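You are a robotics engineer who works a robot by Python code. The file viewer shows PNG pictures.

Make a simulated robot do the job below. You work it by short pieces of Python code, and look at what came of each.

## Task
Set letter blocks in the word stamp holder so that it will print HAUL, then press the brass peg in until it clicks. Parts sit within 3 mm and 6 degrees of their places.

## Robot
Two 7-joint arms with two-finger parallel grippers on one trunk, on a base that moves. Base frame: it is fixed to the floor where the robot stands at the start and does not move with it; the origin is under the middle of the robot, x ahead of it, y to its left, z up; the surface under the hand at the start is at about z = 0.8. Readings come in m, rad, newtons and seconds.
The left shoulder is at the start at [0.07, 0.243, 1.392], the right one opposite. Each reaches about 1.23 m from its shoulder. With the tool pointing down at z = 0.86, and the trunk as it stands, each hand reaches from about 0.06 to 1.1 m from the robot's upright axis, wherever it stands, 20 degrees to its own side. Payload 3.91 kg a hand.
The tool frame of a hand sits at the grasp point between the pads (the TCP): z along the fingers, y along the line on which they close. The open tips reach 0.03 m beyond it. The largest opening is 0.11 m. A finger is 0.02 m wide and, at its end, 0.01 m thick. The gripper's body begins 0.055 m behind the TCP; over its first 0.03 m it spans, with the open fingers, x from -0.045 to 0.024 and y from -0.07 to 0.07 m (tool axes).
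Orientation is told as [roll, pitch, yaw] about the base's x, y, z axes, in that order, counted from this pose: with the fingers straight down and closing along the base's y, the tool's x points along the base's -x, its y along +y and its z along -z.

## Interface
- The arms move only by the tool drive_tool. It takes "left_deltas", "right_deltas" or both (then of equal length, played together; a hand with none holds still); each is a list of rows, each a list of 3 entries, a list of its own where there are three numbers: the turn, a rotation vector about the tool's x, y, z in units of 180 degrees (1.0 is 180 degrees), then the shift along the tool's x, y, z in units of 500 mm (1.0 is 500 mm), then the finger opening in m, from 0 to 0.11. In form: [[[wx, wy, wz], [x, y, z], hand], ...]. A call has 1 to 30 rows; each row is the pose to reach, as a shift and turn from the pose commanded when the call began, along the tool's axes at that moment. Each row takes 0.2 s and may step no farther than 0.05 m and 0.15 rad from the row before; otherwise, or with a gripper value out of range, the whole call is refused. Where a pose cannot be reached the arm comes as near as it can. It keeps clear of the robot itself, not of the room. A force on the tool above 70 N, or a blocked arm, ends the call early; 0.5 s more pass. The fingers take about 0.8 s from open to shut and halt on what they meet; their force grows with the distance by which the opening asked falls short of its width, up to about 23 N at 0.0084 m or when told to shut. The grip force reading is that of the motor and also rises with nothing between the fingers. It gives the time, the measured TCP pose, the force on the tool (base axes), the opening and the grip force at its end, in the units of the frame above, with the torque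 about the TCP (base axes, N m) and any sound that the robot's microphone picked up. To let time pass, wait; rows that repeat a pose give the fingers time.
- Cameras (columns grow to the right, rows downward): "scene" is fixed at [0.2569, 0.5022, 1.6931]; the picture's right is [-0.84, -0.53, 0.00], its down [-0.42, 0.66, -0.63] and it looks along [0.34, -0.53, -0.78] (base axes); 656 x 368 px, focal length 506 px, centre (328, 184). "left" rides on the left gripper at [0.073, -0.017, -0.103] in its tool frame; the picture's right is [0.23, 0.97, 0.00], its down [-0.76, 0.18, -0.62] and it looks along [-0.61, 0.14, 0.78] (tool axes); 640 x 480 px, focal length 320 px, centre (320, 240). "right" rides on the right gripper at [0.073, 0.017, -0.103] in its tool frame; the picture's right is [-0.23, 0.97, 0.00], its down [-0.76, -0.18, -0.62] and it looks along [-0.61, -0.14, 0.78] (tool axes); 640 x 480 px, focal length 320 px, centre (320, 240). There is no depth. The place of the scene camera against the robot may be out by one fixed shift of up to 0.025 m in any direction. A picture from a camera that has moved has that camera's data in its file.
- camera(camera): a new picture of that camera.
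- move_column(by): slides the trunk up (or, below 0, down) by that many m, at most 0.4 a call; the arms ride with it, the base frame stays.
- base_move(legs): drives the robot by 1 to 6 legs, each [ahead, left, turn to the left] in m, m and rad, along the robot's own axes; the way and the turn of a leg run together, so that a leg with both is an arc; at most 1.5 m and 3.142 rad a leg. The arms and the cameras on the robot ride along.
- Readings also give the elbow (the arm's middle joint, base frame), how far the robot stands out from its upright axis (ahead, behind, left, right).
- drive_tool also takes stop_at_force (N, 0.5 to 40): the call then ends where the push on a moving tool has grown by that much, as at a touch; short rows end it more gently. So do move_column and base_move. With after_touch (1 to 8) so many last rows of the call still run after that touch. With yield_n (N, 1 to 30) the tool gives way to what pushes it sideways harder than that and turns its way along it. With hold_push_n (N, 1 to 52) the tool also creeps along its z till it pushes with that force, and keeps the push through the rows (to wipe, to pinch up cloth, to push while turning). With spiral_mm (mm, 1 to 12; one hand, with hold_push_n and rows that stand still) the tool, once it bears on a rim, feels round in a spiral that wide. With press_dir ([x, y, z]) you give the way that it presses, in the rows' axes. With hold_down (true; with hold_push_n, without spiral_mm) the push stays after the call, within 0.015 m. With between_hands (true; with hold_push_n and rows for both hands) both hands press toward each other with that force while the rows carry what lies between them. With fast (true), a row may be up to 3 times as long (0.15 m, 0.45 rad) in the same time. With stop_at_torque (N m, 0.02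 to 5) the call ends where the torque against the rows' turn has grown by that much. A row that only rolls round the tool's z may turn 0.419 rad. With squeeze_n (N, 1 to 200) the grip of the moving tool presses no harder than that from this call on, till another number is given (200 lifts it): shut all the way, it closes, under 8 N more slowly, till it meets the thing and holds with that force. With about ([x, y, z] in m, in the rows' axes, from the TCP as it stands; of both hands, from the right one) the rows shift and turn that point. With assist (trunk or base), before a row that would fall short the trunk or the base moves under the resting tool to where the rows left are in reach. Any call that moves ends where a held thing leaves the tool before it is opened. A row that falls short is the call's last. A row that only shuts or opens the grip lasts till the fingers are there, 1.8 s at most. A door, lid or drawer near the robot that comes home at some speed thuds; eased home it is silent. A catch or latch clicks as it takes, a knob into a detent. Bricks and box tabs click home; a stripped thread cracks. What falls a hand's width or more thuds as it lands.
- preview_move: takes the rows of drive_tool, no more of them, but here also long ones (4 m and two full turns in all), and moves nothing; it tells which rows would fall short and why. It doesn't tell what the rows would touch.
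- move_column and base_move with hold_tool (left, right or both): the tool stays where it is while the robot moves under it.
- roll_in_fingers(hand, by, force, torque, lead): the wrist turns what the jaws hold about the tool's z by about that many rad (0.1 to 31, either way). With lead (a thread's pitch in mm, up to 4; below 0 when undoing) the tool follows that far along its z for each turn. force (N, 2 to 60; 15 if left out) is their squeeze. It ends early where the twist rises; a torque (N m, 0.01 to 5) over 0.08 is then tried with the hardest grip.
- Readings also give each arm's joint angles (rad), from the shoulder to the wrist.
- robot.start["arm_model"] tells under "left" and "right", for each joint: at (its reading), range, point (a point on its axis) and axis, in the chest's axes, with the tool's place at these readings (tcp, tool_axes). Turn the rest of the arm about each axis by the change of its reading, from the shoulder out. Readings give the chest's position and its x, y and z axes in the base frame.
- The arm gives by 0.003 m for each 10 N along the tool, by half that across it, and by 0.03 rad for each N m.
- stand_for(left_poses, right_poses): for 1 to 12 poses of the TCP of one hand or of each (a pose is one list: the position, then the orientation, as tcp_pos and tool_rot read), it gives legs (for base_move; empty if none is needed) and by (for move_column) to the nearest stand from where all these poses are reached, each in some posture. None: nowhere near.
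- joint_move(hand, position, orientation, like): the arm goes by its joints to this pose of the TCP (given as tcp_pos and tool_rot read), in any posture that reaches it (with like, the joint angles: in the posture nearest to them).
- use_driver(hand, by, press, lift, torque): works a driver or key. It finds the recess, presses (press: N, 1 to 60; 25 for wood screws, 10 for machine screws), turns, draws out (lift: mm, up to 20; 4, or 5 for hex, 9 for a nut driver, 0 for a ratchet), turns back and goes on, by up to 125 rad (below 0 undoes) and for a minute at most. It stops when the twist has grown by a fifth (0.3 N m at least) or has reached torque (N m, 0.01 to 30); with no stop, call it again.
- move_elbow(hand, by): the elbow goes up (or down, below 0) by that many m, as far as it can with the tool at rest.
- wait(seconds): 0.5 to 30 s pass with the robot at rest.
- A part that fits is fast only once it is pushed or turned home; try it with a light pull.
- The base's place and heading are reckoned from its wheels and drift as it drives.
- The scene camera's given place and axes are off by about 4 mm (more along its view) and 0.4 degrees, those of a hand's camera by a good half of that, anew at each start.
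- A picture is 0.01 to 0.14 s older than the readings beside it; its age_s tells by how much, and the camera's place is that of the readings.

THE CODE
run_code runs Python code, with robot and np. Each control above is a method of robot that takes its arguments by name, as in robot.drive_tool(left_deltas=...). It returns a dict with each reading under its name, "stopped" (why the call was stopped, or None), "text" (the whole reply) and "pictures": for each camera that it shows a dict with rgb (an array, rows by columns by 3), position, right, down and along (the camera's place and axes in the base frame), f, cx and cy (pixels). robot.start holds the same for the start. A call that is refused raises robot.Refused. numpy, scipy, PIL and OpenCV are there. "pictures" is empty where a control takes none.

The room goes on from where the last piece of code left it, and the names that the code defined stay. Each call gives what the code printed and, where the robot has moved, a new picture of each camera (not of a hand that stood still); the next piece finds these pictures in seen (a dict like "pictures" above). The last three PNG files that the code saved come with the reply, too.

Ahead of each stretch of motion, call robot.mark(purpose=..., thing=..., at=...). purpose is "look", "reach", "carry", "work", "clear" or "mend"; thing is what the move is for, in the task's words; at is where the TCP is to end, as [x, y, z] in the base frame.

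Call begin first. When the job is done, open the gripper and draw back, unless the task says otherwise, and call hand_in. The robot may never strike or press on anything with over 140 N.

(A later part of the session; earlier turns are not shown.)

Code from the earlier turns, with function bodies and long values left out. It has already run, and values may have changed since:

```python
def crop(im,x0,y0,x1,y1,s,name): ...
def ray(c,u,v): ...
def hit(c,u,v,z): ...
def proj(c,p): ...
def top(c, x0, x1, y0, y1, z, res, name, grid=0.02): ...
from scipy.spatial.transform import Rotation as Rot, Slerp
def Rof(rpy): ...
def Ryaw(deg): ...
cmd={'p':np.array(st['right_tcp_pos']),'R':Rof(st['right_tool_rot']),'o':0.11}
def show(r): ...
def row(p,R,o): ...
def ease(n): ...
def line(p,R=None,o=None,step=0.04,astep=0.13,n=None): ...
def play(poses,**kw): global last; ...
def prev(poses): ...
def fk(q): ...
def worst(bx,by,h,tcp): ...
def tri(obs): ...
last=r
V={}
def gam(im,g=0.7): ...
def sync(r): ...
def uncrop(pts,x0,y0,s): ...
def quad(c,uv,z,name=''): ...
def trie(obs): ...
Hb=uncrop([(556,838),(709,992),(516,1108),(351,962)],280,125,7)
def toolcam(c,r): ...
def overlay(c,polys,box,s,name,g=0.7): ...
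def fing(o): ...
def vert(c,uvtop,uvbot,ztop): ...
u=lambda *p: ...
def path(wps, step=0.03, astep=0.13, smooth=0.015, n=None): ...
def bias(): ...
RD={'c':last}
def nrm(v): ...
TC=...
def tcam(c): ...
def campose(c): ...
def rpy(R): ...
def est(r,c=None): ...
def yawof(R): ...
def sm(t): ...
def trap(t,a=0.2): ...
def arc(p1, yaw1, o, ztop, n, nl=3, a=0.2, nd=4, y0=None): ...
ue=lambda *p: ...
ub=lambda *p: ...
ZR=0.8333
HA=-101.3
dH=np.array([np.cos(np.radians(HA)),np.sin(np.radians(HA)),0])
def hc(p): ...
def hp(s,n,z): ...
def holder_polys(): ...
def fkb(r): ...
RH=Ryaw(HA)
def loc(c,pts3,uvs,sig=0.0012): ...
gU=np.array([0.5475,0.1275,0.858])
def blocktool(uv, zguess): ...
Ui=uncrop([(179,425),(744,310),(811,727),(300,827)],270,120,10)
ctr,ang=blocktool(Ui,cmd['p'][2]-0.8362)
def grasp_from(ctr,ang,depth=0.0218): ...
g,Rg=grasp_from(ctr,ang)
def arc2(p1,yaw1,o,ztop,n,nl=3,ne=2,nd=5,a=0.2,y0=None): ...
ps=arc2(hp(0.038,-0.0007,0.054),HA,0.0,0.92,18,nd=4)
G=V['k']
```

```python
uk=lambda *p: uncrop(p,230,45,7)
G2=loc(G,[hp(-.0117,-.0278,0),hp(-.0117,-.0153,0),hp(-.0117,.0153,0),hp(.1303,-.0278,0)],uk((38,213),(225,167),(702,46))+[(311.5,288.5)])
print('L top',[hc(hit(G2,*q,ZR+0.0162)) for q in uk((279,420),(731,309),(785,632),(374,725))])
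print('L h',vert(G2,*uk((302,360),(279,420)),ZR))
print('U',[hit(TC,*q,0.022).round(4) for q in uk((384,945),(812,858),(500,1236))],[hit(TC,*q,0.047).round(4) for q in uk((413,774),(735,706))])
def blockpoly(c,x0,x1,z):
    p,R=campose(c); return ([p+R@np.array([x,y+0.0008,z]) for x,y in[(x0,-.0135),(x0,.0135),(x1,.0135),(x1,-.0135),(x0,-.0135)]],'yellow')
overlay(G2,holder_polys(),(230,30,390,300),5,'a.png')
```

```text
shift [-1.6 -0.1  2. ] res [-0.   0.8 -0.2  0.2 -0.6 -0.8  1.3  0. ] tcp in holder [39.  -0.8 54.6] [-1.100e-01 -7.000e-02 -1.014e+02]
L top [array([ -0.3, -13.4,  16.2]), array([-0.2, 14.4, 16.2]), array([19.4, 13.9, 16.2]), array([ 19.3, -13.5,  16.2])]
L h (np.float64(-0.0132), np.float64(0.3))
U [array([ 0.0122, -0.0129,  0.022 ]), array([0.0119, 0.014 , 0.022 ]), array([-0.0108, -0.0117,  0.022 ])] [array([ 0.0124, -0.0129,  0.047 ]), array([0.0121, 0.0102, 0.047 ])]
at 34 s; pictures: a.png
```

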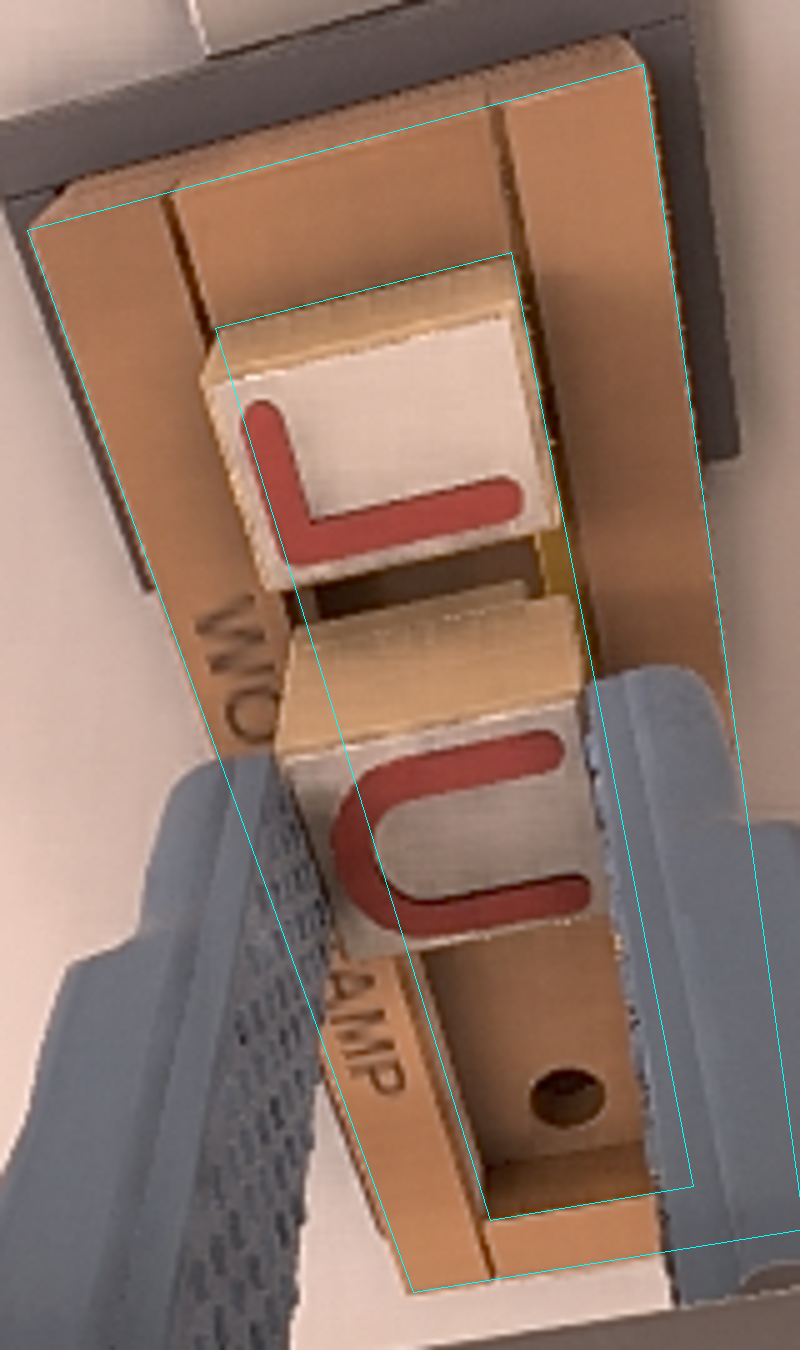

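```python
def insert(G2,s_contact,n0,zfloor=0.0385):
    cmd['p'],cmd['R']=campose(G2); s0,nn,z0=hc(cmd['p'])/1000; s1=s_contact+0.003
    zs=[z0-0.002,zfloor+0.0115,zfloor+0.008,zfloor+0.0045,zfloor+0.002,zfloor,zfloor-0.0015,zfloor-0.003,zfloor-0.0045]
    ss=[s0+(s1-s0)*f for f in (0.3,0.7,0.9,1,1,1,1,1,1)]
    r=play([(hp(s,n0,z),RH,0.0) for s,z in zip(ss,zs)],stop_at_force=3.5); h=hc(r['right_tcp_pos']); print(h)
    if h[2]>zfloor*1000+3.5: print('HIGH'); return False
    p0=cmd['p'].copy()
    r=play([(p0-dH*s,cmd['R'],0.0) for s in (0.0012,0.0024,0.0034,0.0042,0.0048)],stop_at_force=2.5); print(hc(r['right_tcp_pos']))
    return True
insert(G2,0.0314,-0.0005)
```

```text
t 35.8 pos [0.509, -0.1981, 0.8713] rot [   0.17    0.29 -100.9 ] F [0.4, 0.9, 1.2] T [0.02, 0.02, -0.02] open 0.0267 gf 22.9 stopped stopped in row 8 (right hand): the force on the tool changed by as much as was asked; the commanded pose now lies on the row's line, as far along as the tool got
   joints [0.656, 0.71, -0.782, 1.524, 0.923, -1.6, 1.782] elbow [0.0003, -0.1773, 1.0724] []
[32.1  0.4 38. ]
t 37.5 pos [0.5089, -0.1931, 0.8726] rot [   0.11    0.11 -100.9 ] F [-0.2, -1.9, 1.1] T [-0.1, -0.02, -0.01] open 0.0267 gf 22.5 stopped stopped in row 5 (right hand): the force on the tool changed by as much as was asked; the commanded pose now lies on the row's line, as far along as the tool got
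   joints [0.653, 0.709, -0.784, 1.532, 0.918, -1.602, 1.789] elbow [-0.0034, -0.1778, 1.0679] []
[27.2 -0.7 39.3]
at 37 s; pictures: scene, right
```

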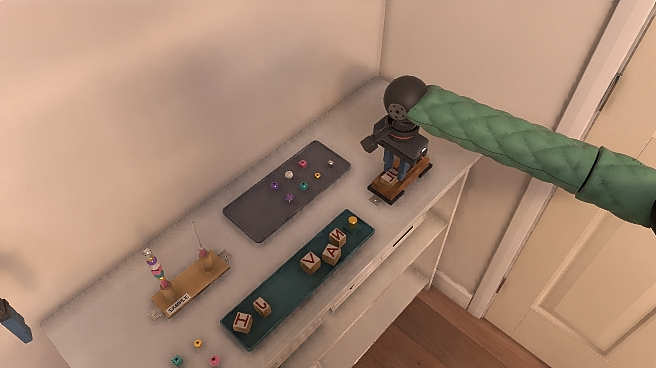

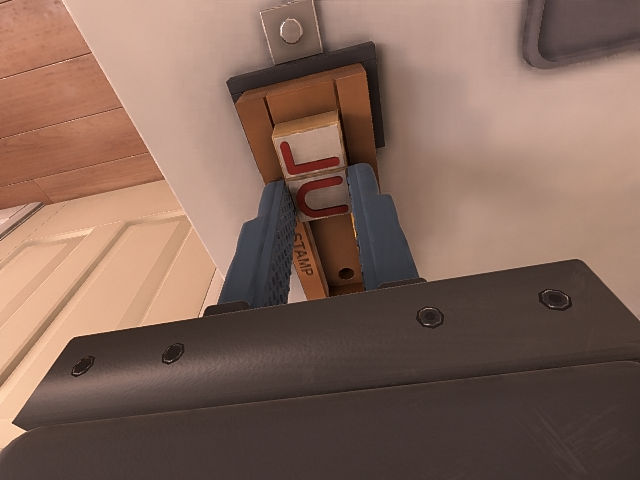

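```python
V['l']=seen['right']; RD['l']=last; G=V['l']
print(hc(last['right_tcp_pos']),hc(campose(G)[0]),rpy(campose(G)[1]))
crop(gam(G['rgb']),220,40,390,230,7,'a.png')
```

```text
[27.2 -0.7 39.3] [30.3 -1.6 38.7] [ 2.3000e-01  1.0000e-02 -1.0074e+02]
at 37 s; pictures: a.png
```

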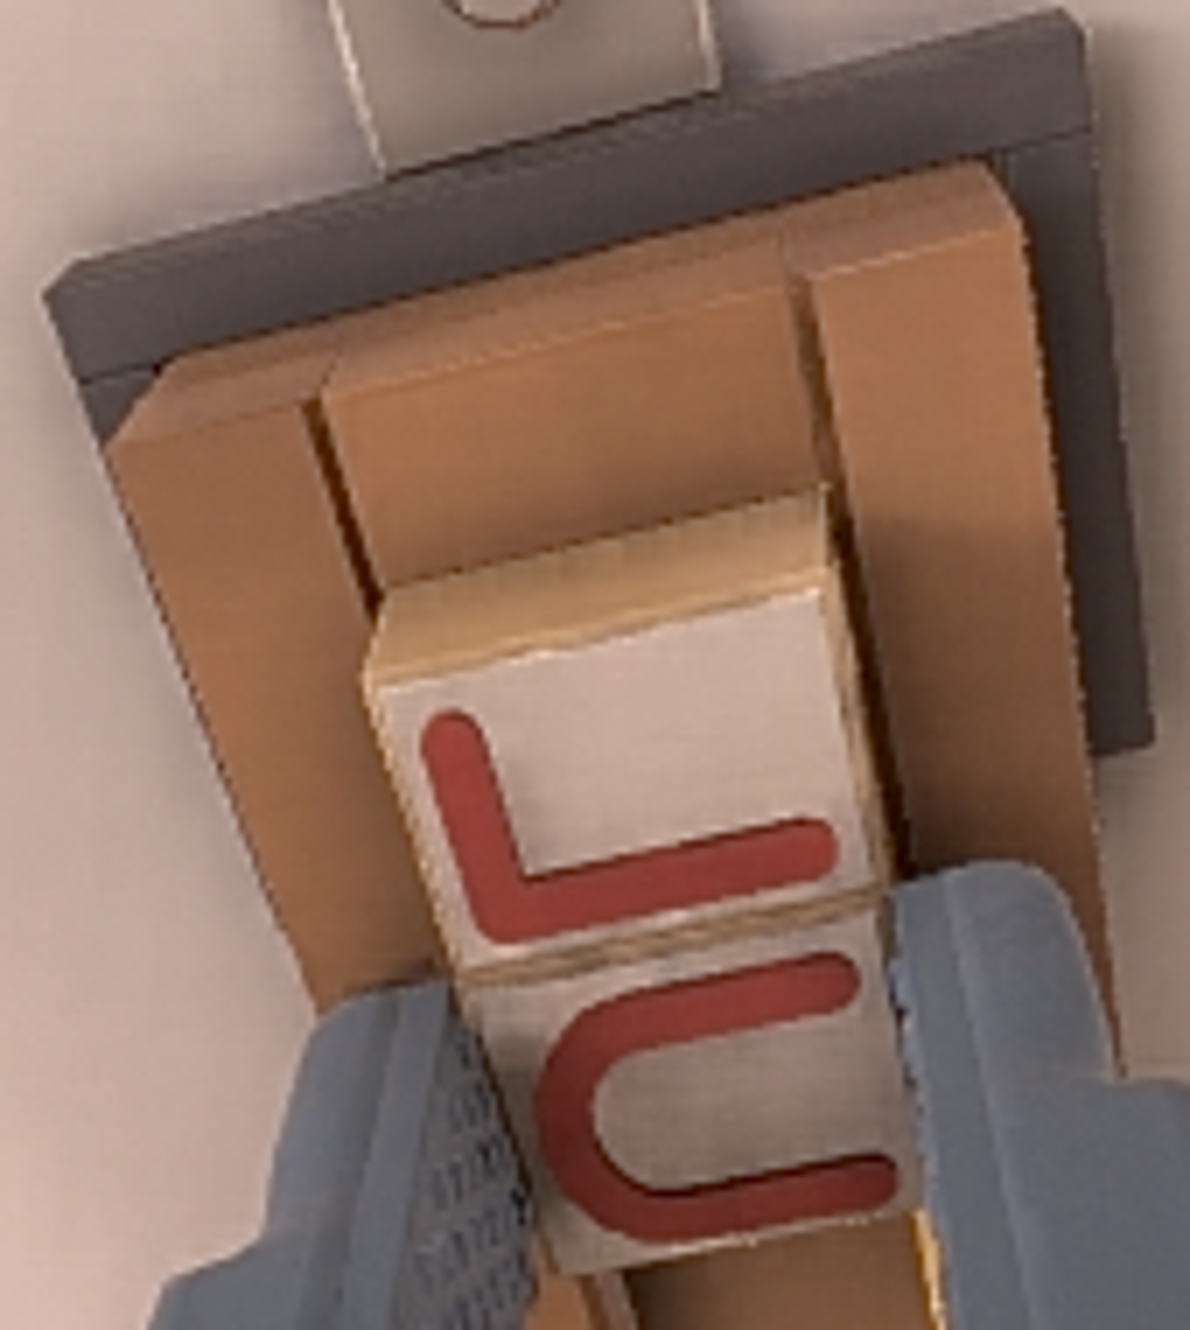

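```python
cmd['p'],cmd['R']=est(last,G)
robot.mark(purpose='clear',thing='letter block U',at=(cmd['p']+[0,0,0.03]).tolist())
r=play([(cmd['p'],cmd['R'],0.044)])
gA=np.array([0.5261,0.0463,0.858])
robot.mark(purpose='reach',thing='letter block A',at=gA.tolist())
r=play(arc2(gA+[0,0,0.022],-87,0.044,0.905,12,nl=3,ne=0,nd=4))
```

```text
t 38.1 pos [0.5091, -0.193, 0.8706] rot [   0.     0.  -100.9] F [0.7, 0.1, 0.3] T [-0.01, 0.05, 0.0] open 0.0441 gf 0.1 stopped None
   joints [0.654, 0.707, -0.784, 1.531, 0.916, -1.602, 1.789] elbow [0.003, -0.1739, 1.0692] []
max step 0.039 0.033
t 40.8 pos [0.5281, 0.0469, 0.8795] rot [ -0.34   0.23 -87.32] F [-0.1, -0.2, 0.5] T [0.0, 0.06, -0.02] open 0.0441 gf 0.1 stopped None
   joints [0.632, 0.552, -0.93, 1.78, 0.827, -1.724, 1.923] elbow [0.0501, -0.1184, 1.0233] []
at 41 s; pictures: scene, right
```

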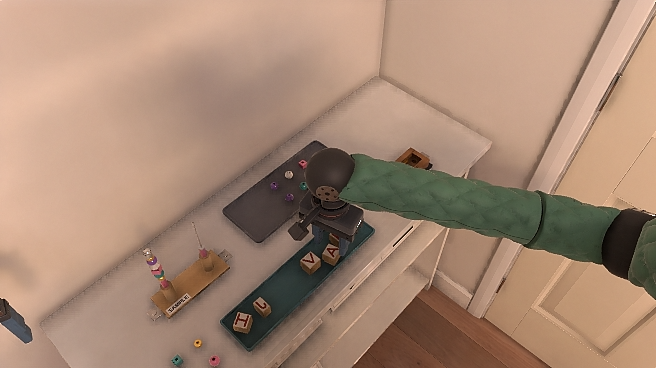

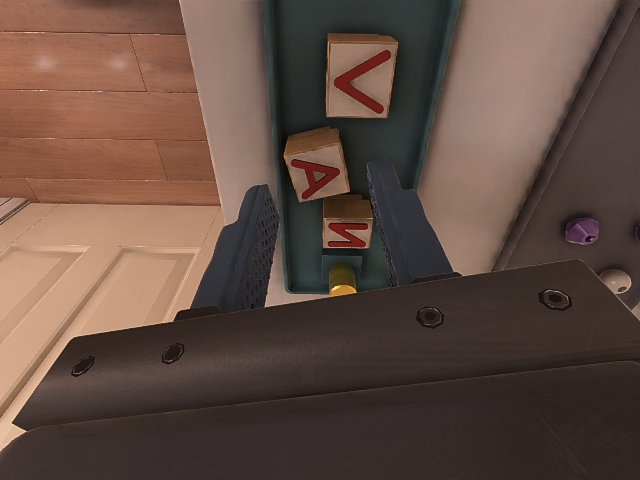

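```python
V['m']=seen['right']; RD['m']=last
crop(gam(V['m']['rgb']),270,115,370,215,10,'a.png')
crop(gam(V['m']['rgb']),270,200,400,310,8,'b.png')
```

```text
at 41 s; pictures: a.png, b.png
```

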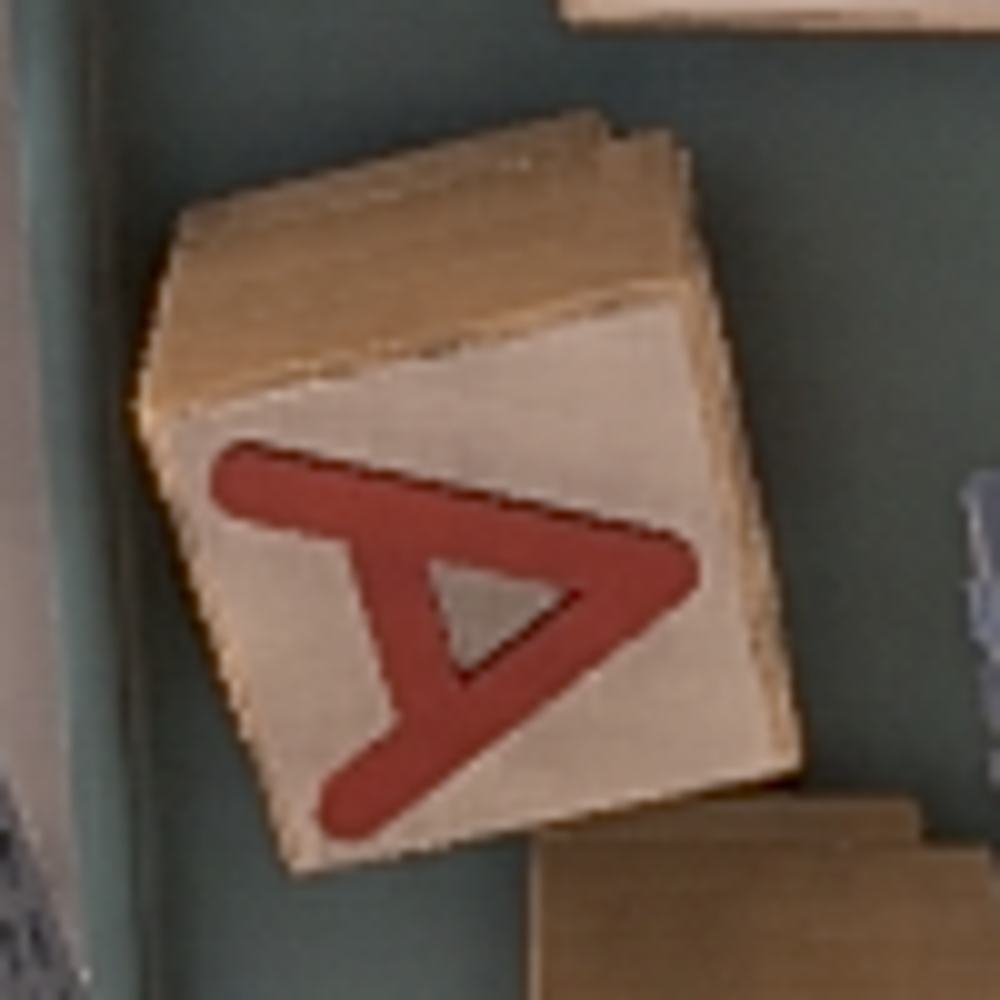

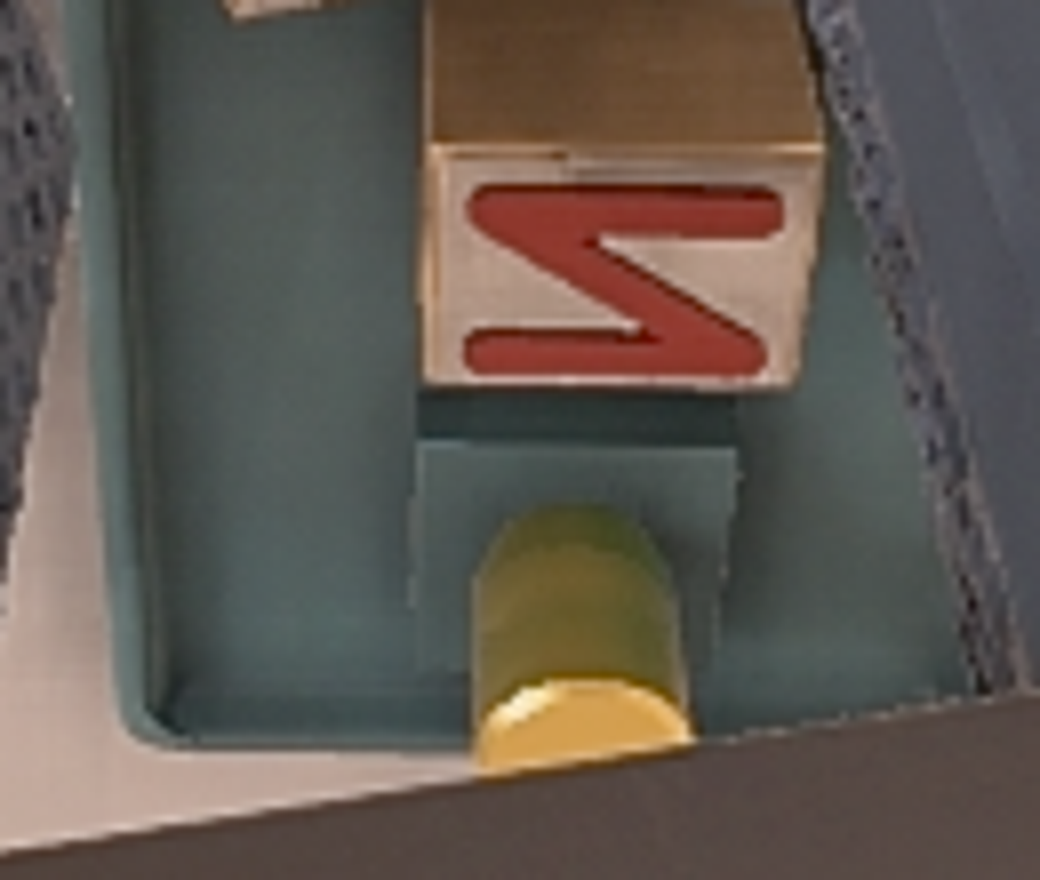

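```python
Am=uncrop([(134,408),(704,275),(803,767),(291,879)],270,115,10)
cmd['p'],cmd['R']=est(last,V['m']); print(cmd['p'])
ctr,ang=blocktool(Am,cmd['p'][2]-0.8365); print(ctr,ang)
g,Rg=grasp_from(ctr,ang,0.0215); print(g,yawof(Rg))
assert np.linalg.norm(g-gA)<0.008
ps=line(g,Rg,0.044,step=0.008)
r=play(ps+[(g,Rg,0.0)])
```

```text
[0.52756175 0.04618227 0.87895564]
tool ctr [ 0.0023 -0.0004  0.0405] len [27.5 26.6 27.3 26.9] ang [ 89.5 179.9 -91.   -0.5]
tool ctr [ 0.0013 -0.0007  0.0425] len [27.9 27.  27.7 27.3] ang [ 89.5 179.9 -91.   -0.5]
tool ctr [ 0.0003 -0.0009  0.0445] len [28.3 27.3 28.  27.6] ang [ 89.5 179.9 -91.   -0.5]
[ 0.00127705 -0.00066189  0.04245564] -0.5225132777316881
[0.52587278 0.04747    0.85800875] -86.7325156142711
t 42.4 pos [0.5271, 0.0483, 0.8588] rot [  0.23   0.11 -86.8 ] F [0.0, 0.0, 1.1] T [-0.04, 0.0, 0.0] open 0.027 gf 23.3 stopped None
   joints [0.616, 0.548, -0.941, 1.761, 0.805, -1.691, 1.906] elbow [0.0491, -0.1126, 1.0159] []
at 42 s; pictures: scene, right
```

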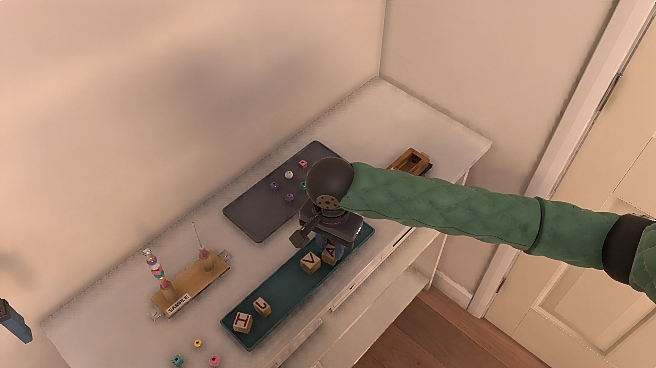

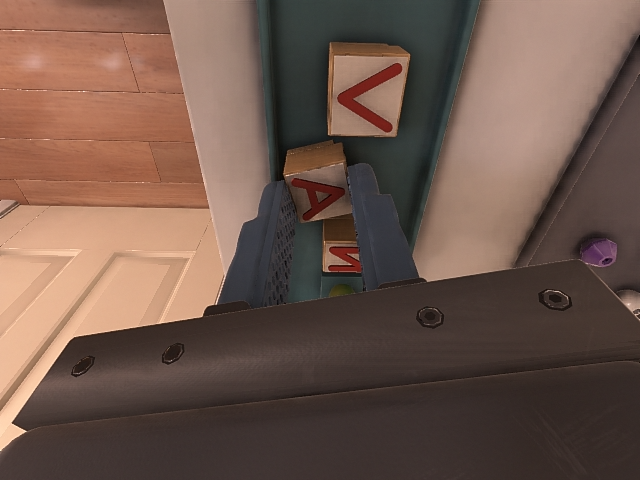

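```python
V['n']=seen['right']; RD['n']=last
cmd['p'],cmd['R']=est(last,V['n'])
ps=arc2(hp(0.0635,-0.0012,0.054),HA,0.0,0.92,16,nd=4)
print([hc(q[0]) for q in ps[-6:]])
robot.mark(purpose='carry',thing='letter block A',at=hp(0.0565,-0.001,0.0385).tolist())
r=play(ps)
```

```text
max step 0.036 0.029
[array([14.7, -6.3, 86.7]), array([41.8, -3.5, 86.7]), array([58.1, -1.8, 81.6]), array([63.5, -1.2, 70.4]), array([63.5, -1.2, 59.1]), array([63.5, -1.2, 54. ])]
t 46.1 pos [0.5029, -0.2287, 0.8877] rot [   0.     -0.34 -101.18] F [0.8, -0.2, -0.3] T [0.02, -0.01, 0.0] open 0.027 gf 23.3 stopped None
   joints [0.67, 0.735, -0.763, 1.51, 0.934, -1.613, 1.751] elbow [-0.0064, -0.185, 1.0803] []
at 46 s; pictures: scene, right
```

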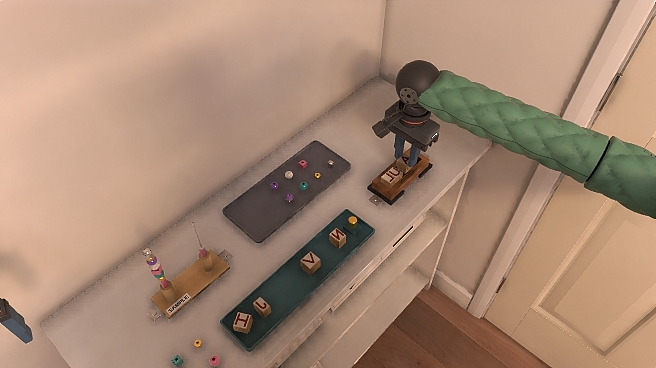

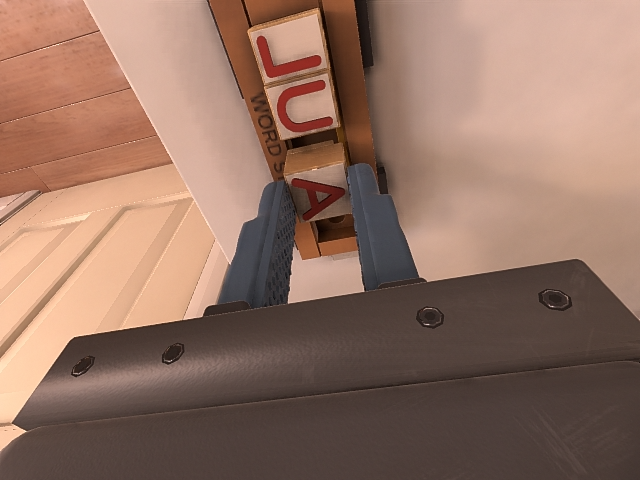

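```python
V['o']=seen['right']; RD['o']=last; G=V['o']
print(hc(last['right_tcp_pos']),hc(campose(G)[0]),rpy(campose(G)[1]))
crop(gam(G['rgb']),210,0,390,160,7,'a.png')
crop(gam(G['rgb']),260,130,390,290,8,'b.png')
overlay(G,holder_polys(),(210,0,390,290),5,'c.png')
```

```text
[63.3  0.4 54.4] [67.4 -1.9 53.3] [ 5.0000e-02 -3.8000e-01 -1.0116e+02]
at 46 s; pictures: a.png, b.png, c.png
```

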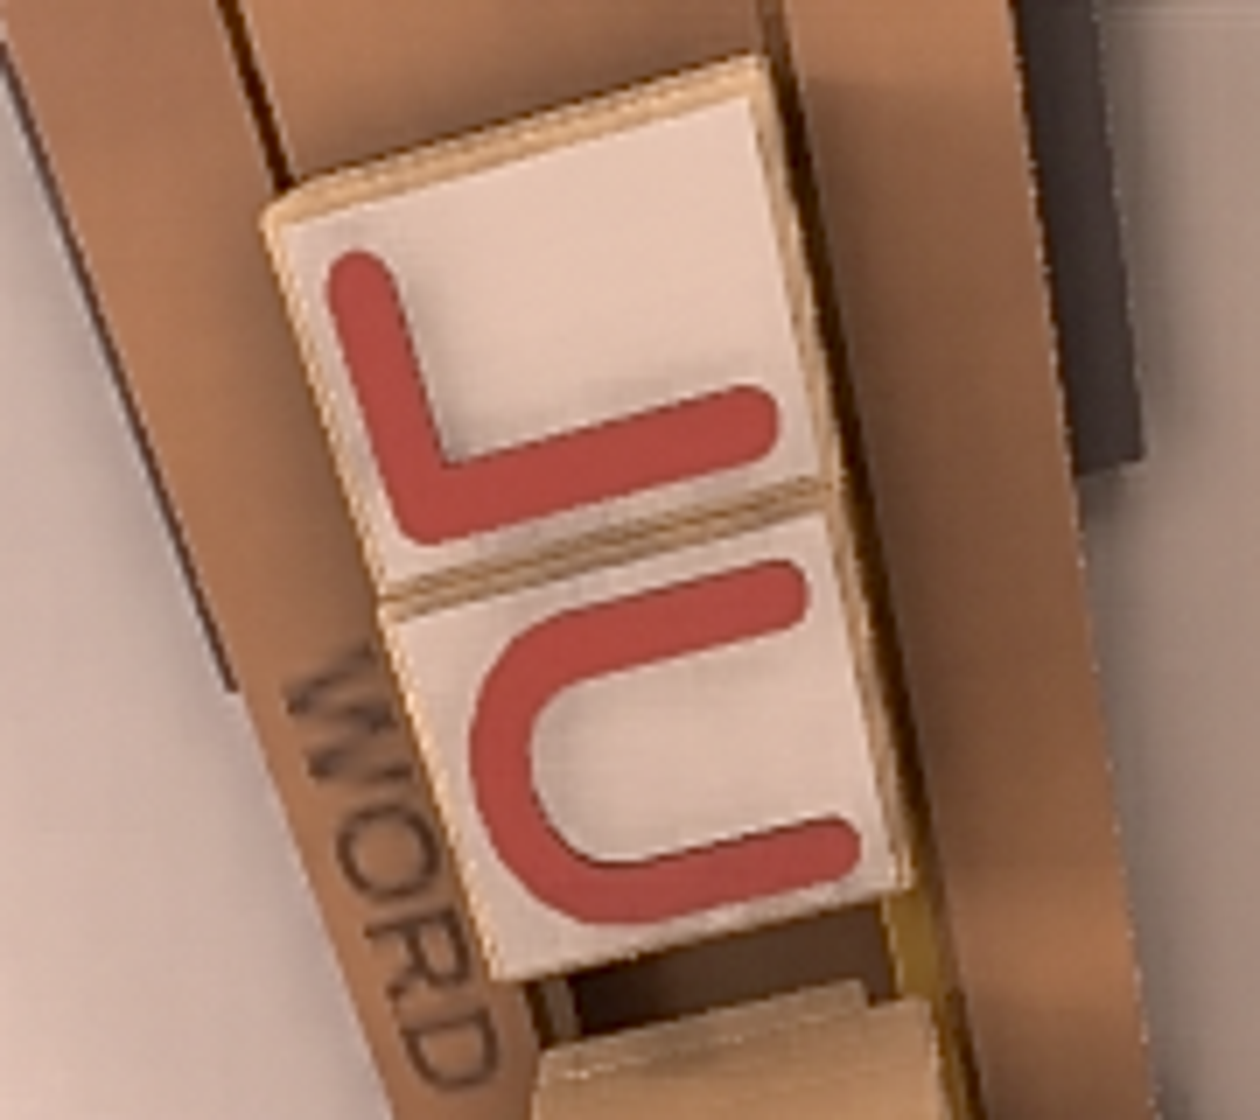

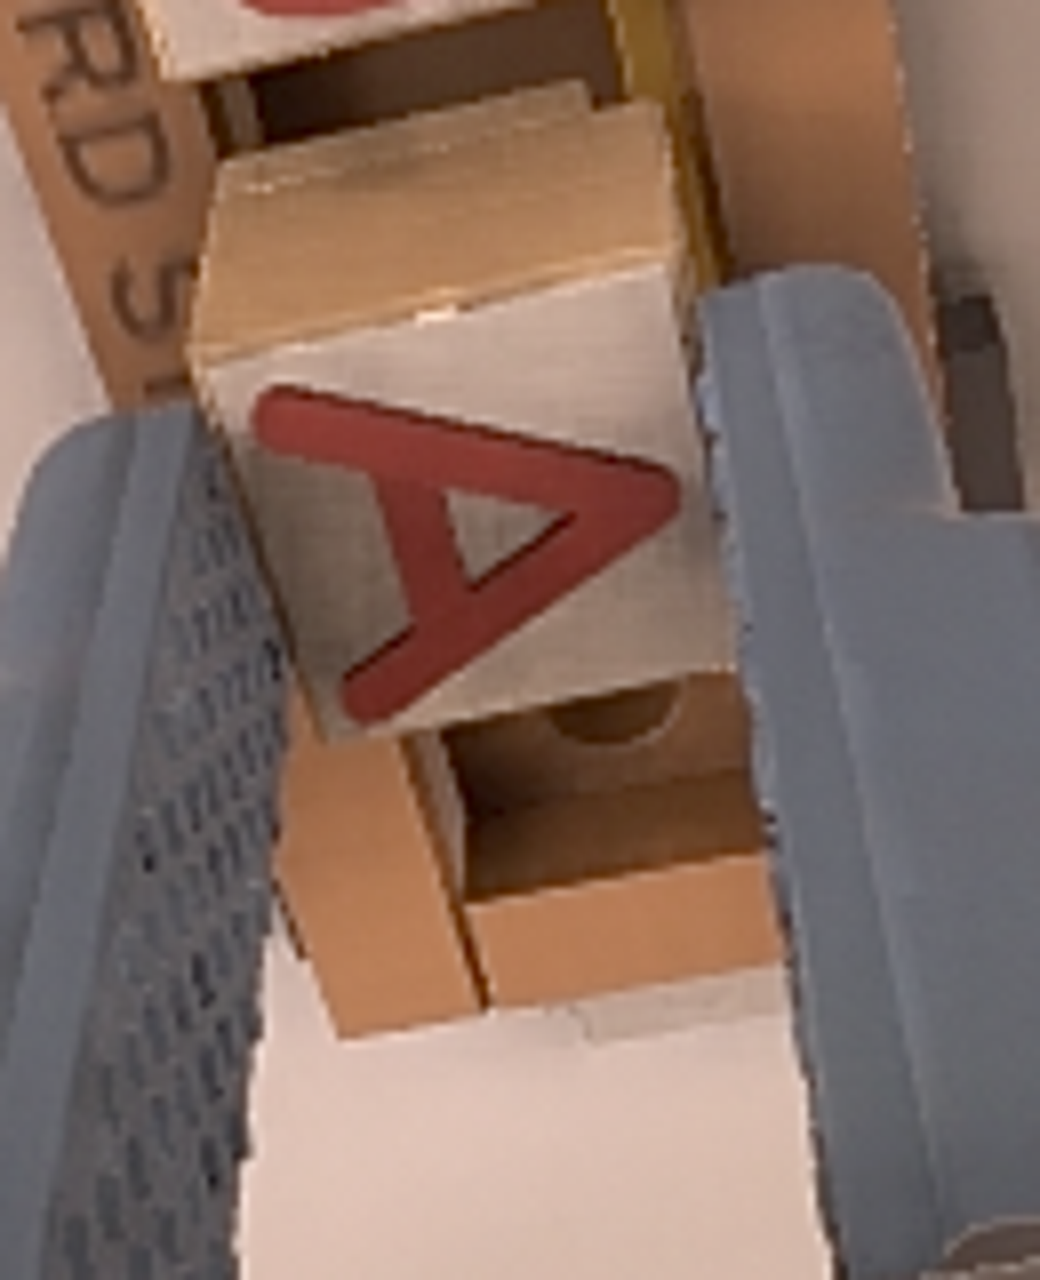

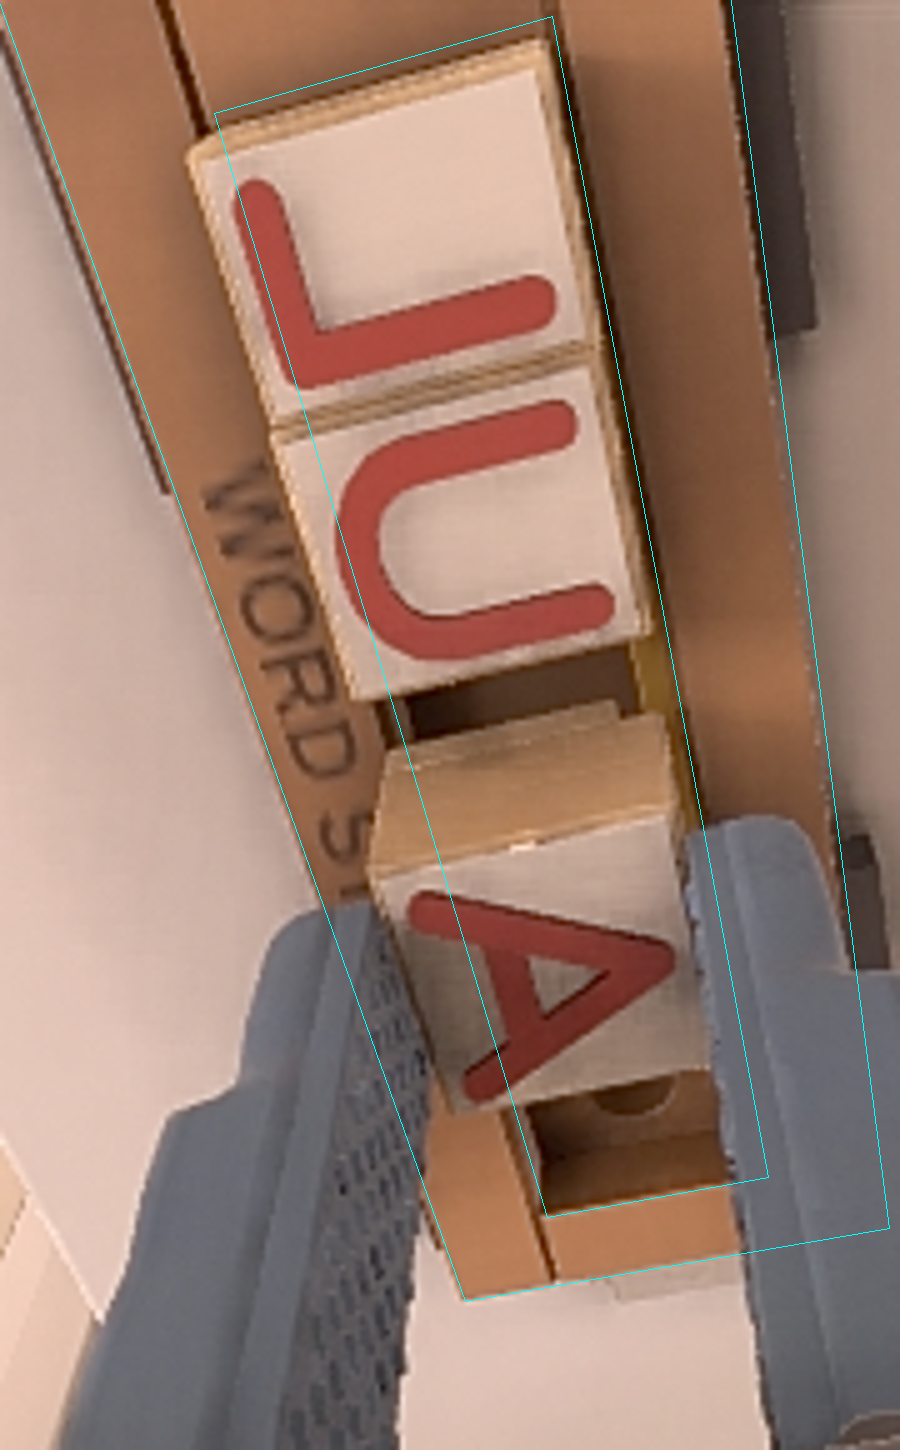

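```python
ua=lambda *p: uncrop(p,210,0,7); ub=lambda *p: uncrop(p,260,130,8)
G2=loc(G,[hp(0,-.014,0),hp(0,.014,0),hp(.1303,-.0278,0),hp(.1303,-.0153,0)],ua((294,183),(772,50))+ub((337,1040),(480,1014)))
print('edges',[hc(hit(G2,*q,ZR)) for q in ua((1075,475),(1155,1100),(243,692),(388,1100))])
print('tops',[hc(hit(G2,*q,ZR+0.0162)) for q in ua((258,212),(768,58),(378,604),(841,482),(496,981),(913,888))])
print('A',[hit(TC,*q,0.022).round(4) for q in ub((188,355),(680,250),(325,745))],[hit(TC,*q,0.047).round(4) for q in ub((222,162),(585,78))])
```

```text
shift [1.  0.9 1.5] res [ 0.6 -0.1 -1.2 -0.2  0.3  0.2  0.8  0.3] tcp in holder [66.3 -1.  54.8] [ 5.0000e-02 -3.8000e-01 -1.0116e+02]
edges [array([25.6, 28.1,  0. ]), array([68.5, 28. ,  0. ]), array([ 25.9, -27.6,   0. ]), array([ 55.5, -27.7,   0. ])]
tops [array([ -0. , -13.5,  16.2]), array([-0.4, 14.3, 16.2]), array([ 19.7, -13.7,  16.2]), array([19.5, 13.9, 16.2]), array([ 42.8, -13.8,  16.2]), array([43. , 13.6, 16.2])]
A [array([ 0.0149, -0.0127,  0.022 ]), array([0.0148, 0.0141, 0.022 ]), array([-0.0116, -0.0123,  0.022 ])] [array([ 0.0152, -0.0127,  0.047 ]), array([0.0152, 0.01  , 0.047 ])]
at 46 s; pictures: none, as the robot has not moved
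```

```python
insert(G2,0.0579,-0.0006)
```

```text
t 47.4 pos [0.5023, -0.2225, 0.8818] rot [   0.      0.34 -101.13] F [0.5, 0.4, 1.4] T [-0.02, 0.0, -0.03] open 0.027 gf 22.7 stopped stopped in row 4 (right hand): the force on the tool changed by as much as was asked; the commanded pose now lies on the row's line, as far along as the tool got
   joints [0.663, 0.728, -0.759, 1.506, 0.939, -1.609, 1.751] elbow [-0.0039, -0.1822, 1.0783] []
[57.3 -1.4 48.5]
HIGH
at 47 s; pictures: scene, right
```

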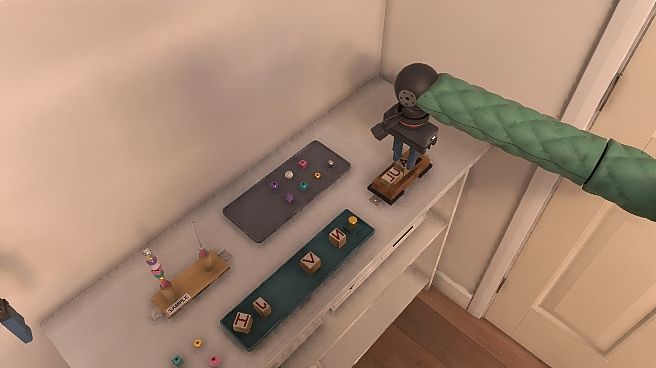

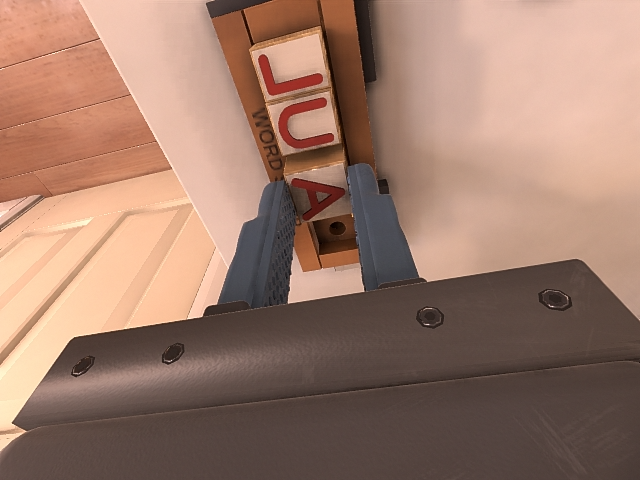

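```python
V['p']=seen['right']; RD['p']=last; G=V['p']
print(hc(last['right_tcp_pos']),hc(campose(G)[0]),rpy(campose(G)[1]))
crop(gam(G['rgb']),210,0,390,290,5,'a.png')
crop(gam(V['b']['rgb']),320,215,390,290,16,'b.png')
crop(gam(seen['scene']['rgb']),225,290,280,345,18,'c.png')
quad(V['b'],Hb,0.8365,'H')
```

```text
[57.3 -1.4 48.5] [60.5 -1.4 49. ] [ 4.0000e-02  2.8000e-01 -1.0121e+02]
H ctr [0.5866 0.2534 0.8365] len [26.6 25.1 27.7 25.3] ang [ 109.    21.2  -70.7 -161.4]
at 47 s; pictures: a.png, b.png, c.png
```

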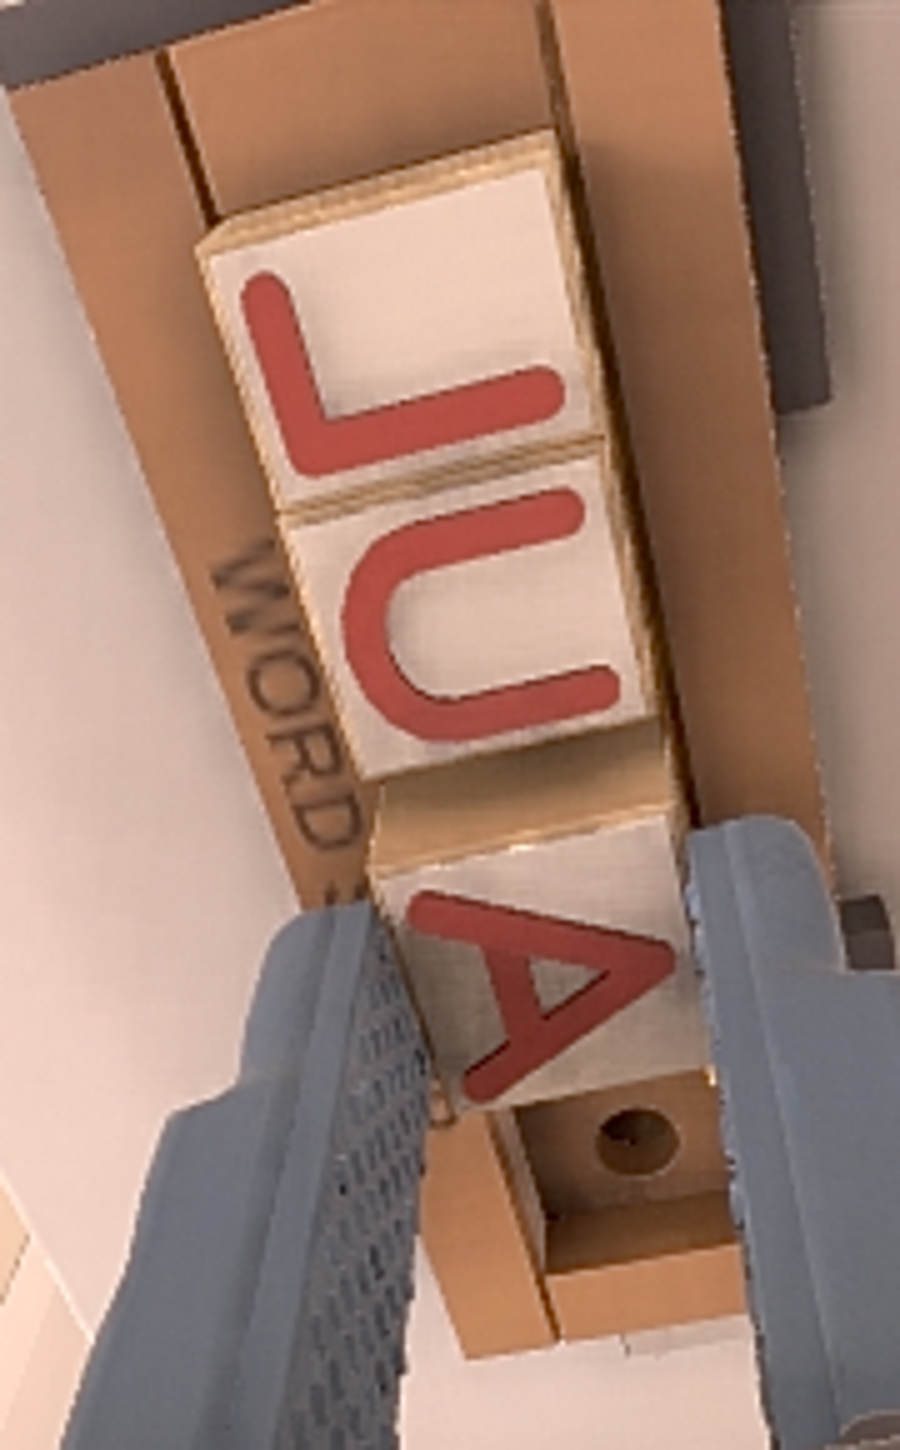

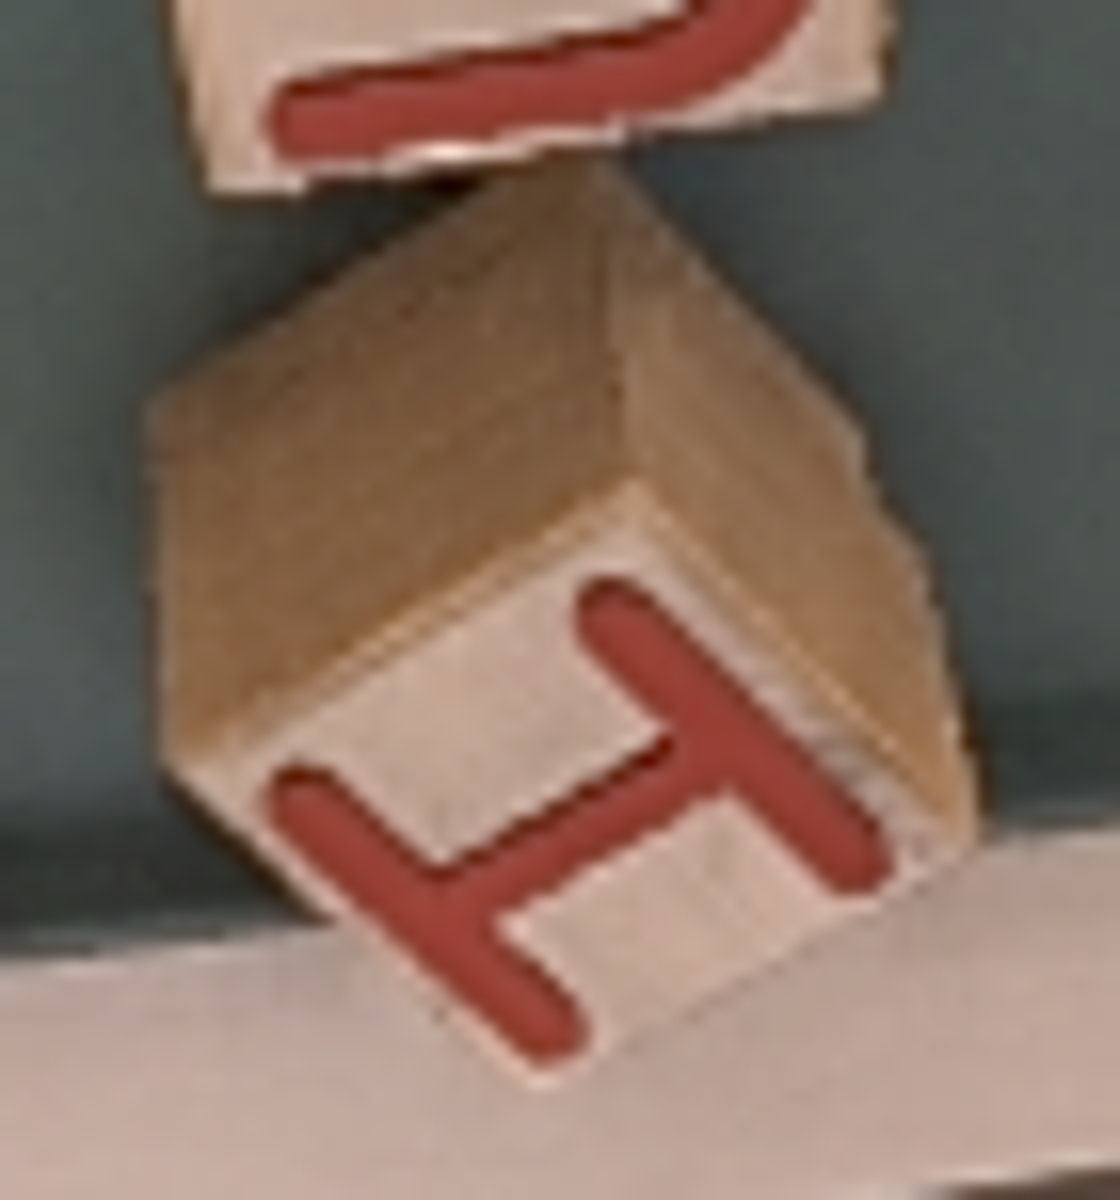

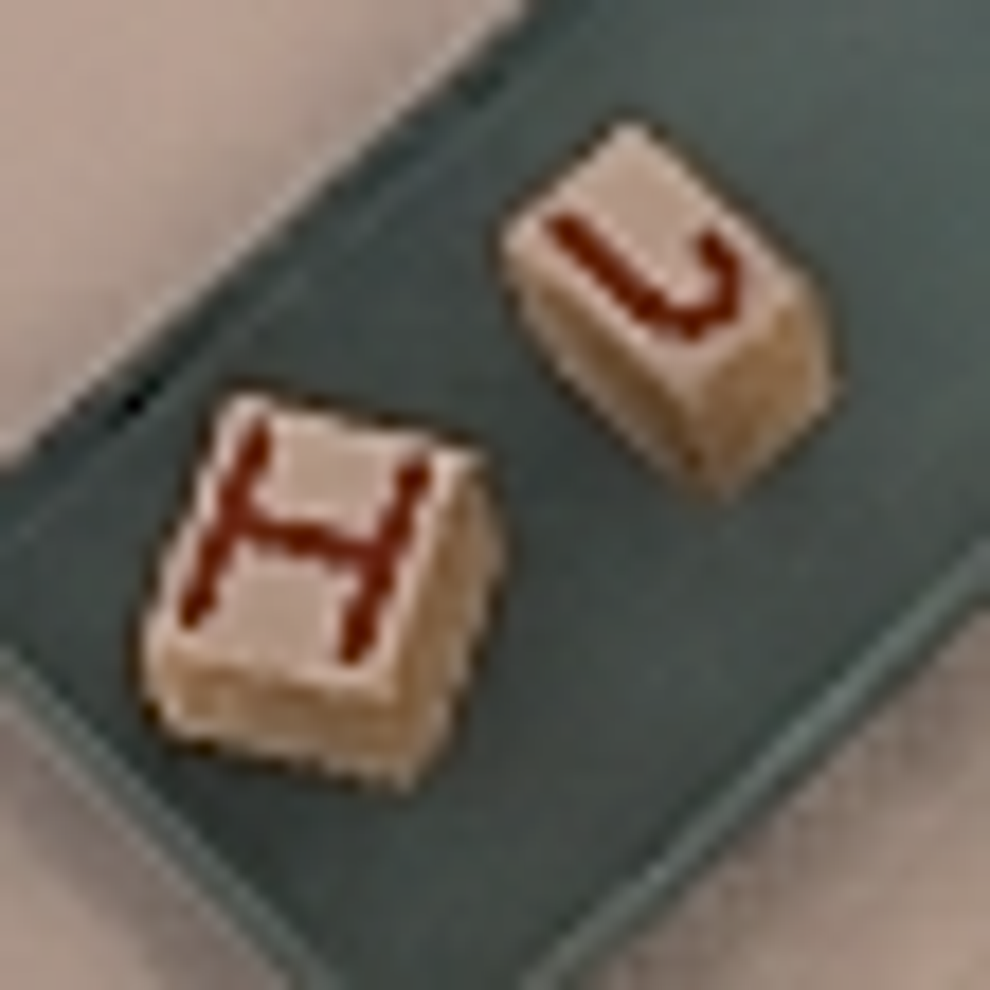

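```python
ua=lambda *p: uncrop(p,210,0,5)
G2=loc(G,[hp(-.0117,-.0278,0),hp(-.0117,-.0153,0),hp(0,-.014,0),hp(0,.014,0),hp(.1303,-.0278,0),hp(.1303,-.0153,0)],ua((9,96),(154,54),(222,221),(557,127),(466,1359),(554,1342)))
print('edges',[hc(hit(G2,*q,ZR)) for q in ua((778,415),(831,880),(300,908))])
print('tops',[hc(hit(G2,*q,ZR+0.0162)) for q in ua((195,248),(556,145),(364,781),(657,714))])
overlay(G2,holder_polys()+[blockpoly(G2,0.015,-0.012,0.047),blockpoly(G2,0.015,-0.012,0.022)],(255,110,385,240),9,'a.png')
```

```text
shift [ 0.9 -0.8  1.6] res [-0.4  0.4  0.2 -0.   0.2 -0.4 -0.7 -0.   0.3 -0.1  1.1  0.2] tcp in holder [61.1 -0.4 50.6] [ 4.0000e-02  2.8000e-01 -1.0121e+02]
edges [array([25.1, 28.6,  0. ]), array([71.3, 27.7,  0. ]), array([ 61.8, -28.1,   0. ])]
tops [array([  0. , -13.5,  16.2]), array([-0.1, 14.2, 16.2]), array([ 43.1, -13.6,  16.2]), array([43. , 13.5, 16.2])]
at 47 s; pictures: a.png
```

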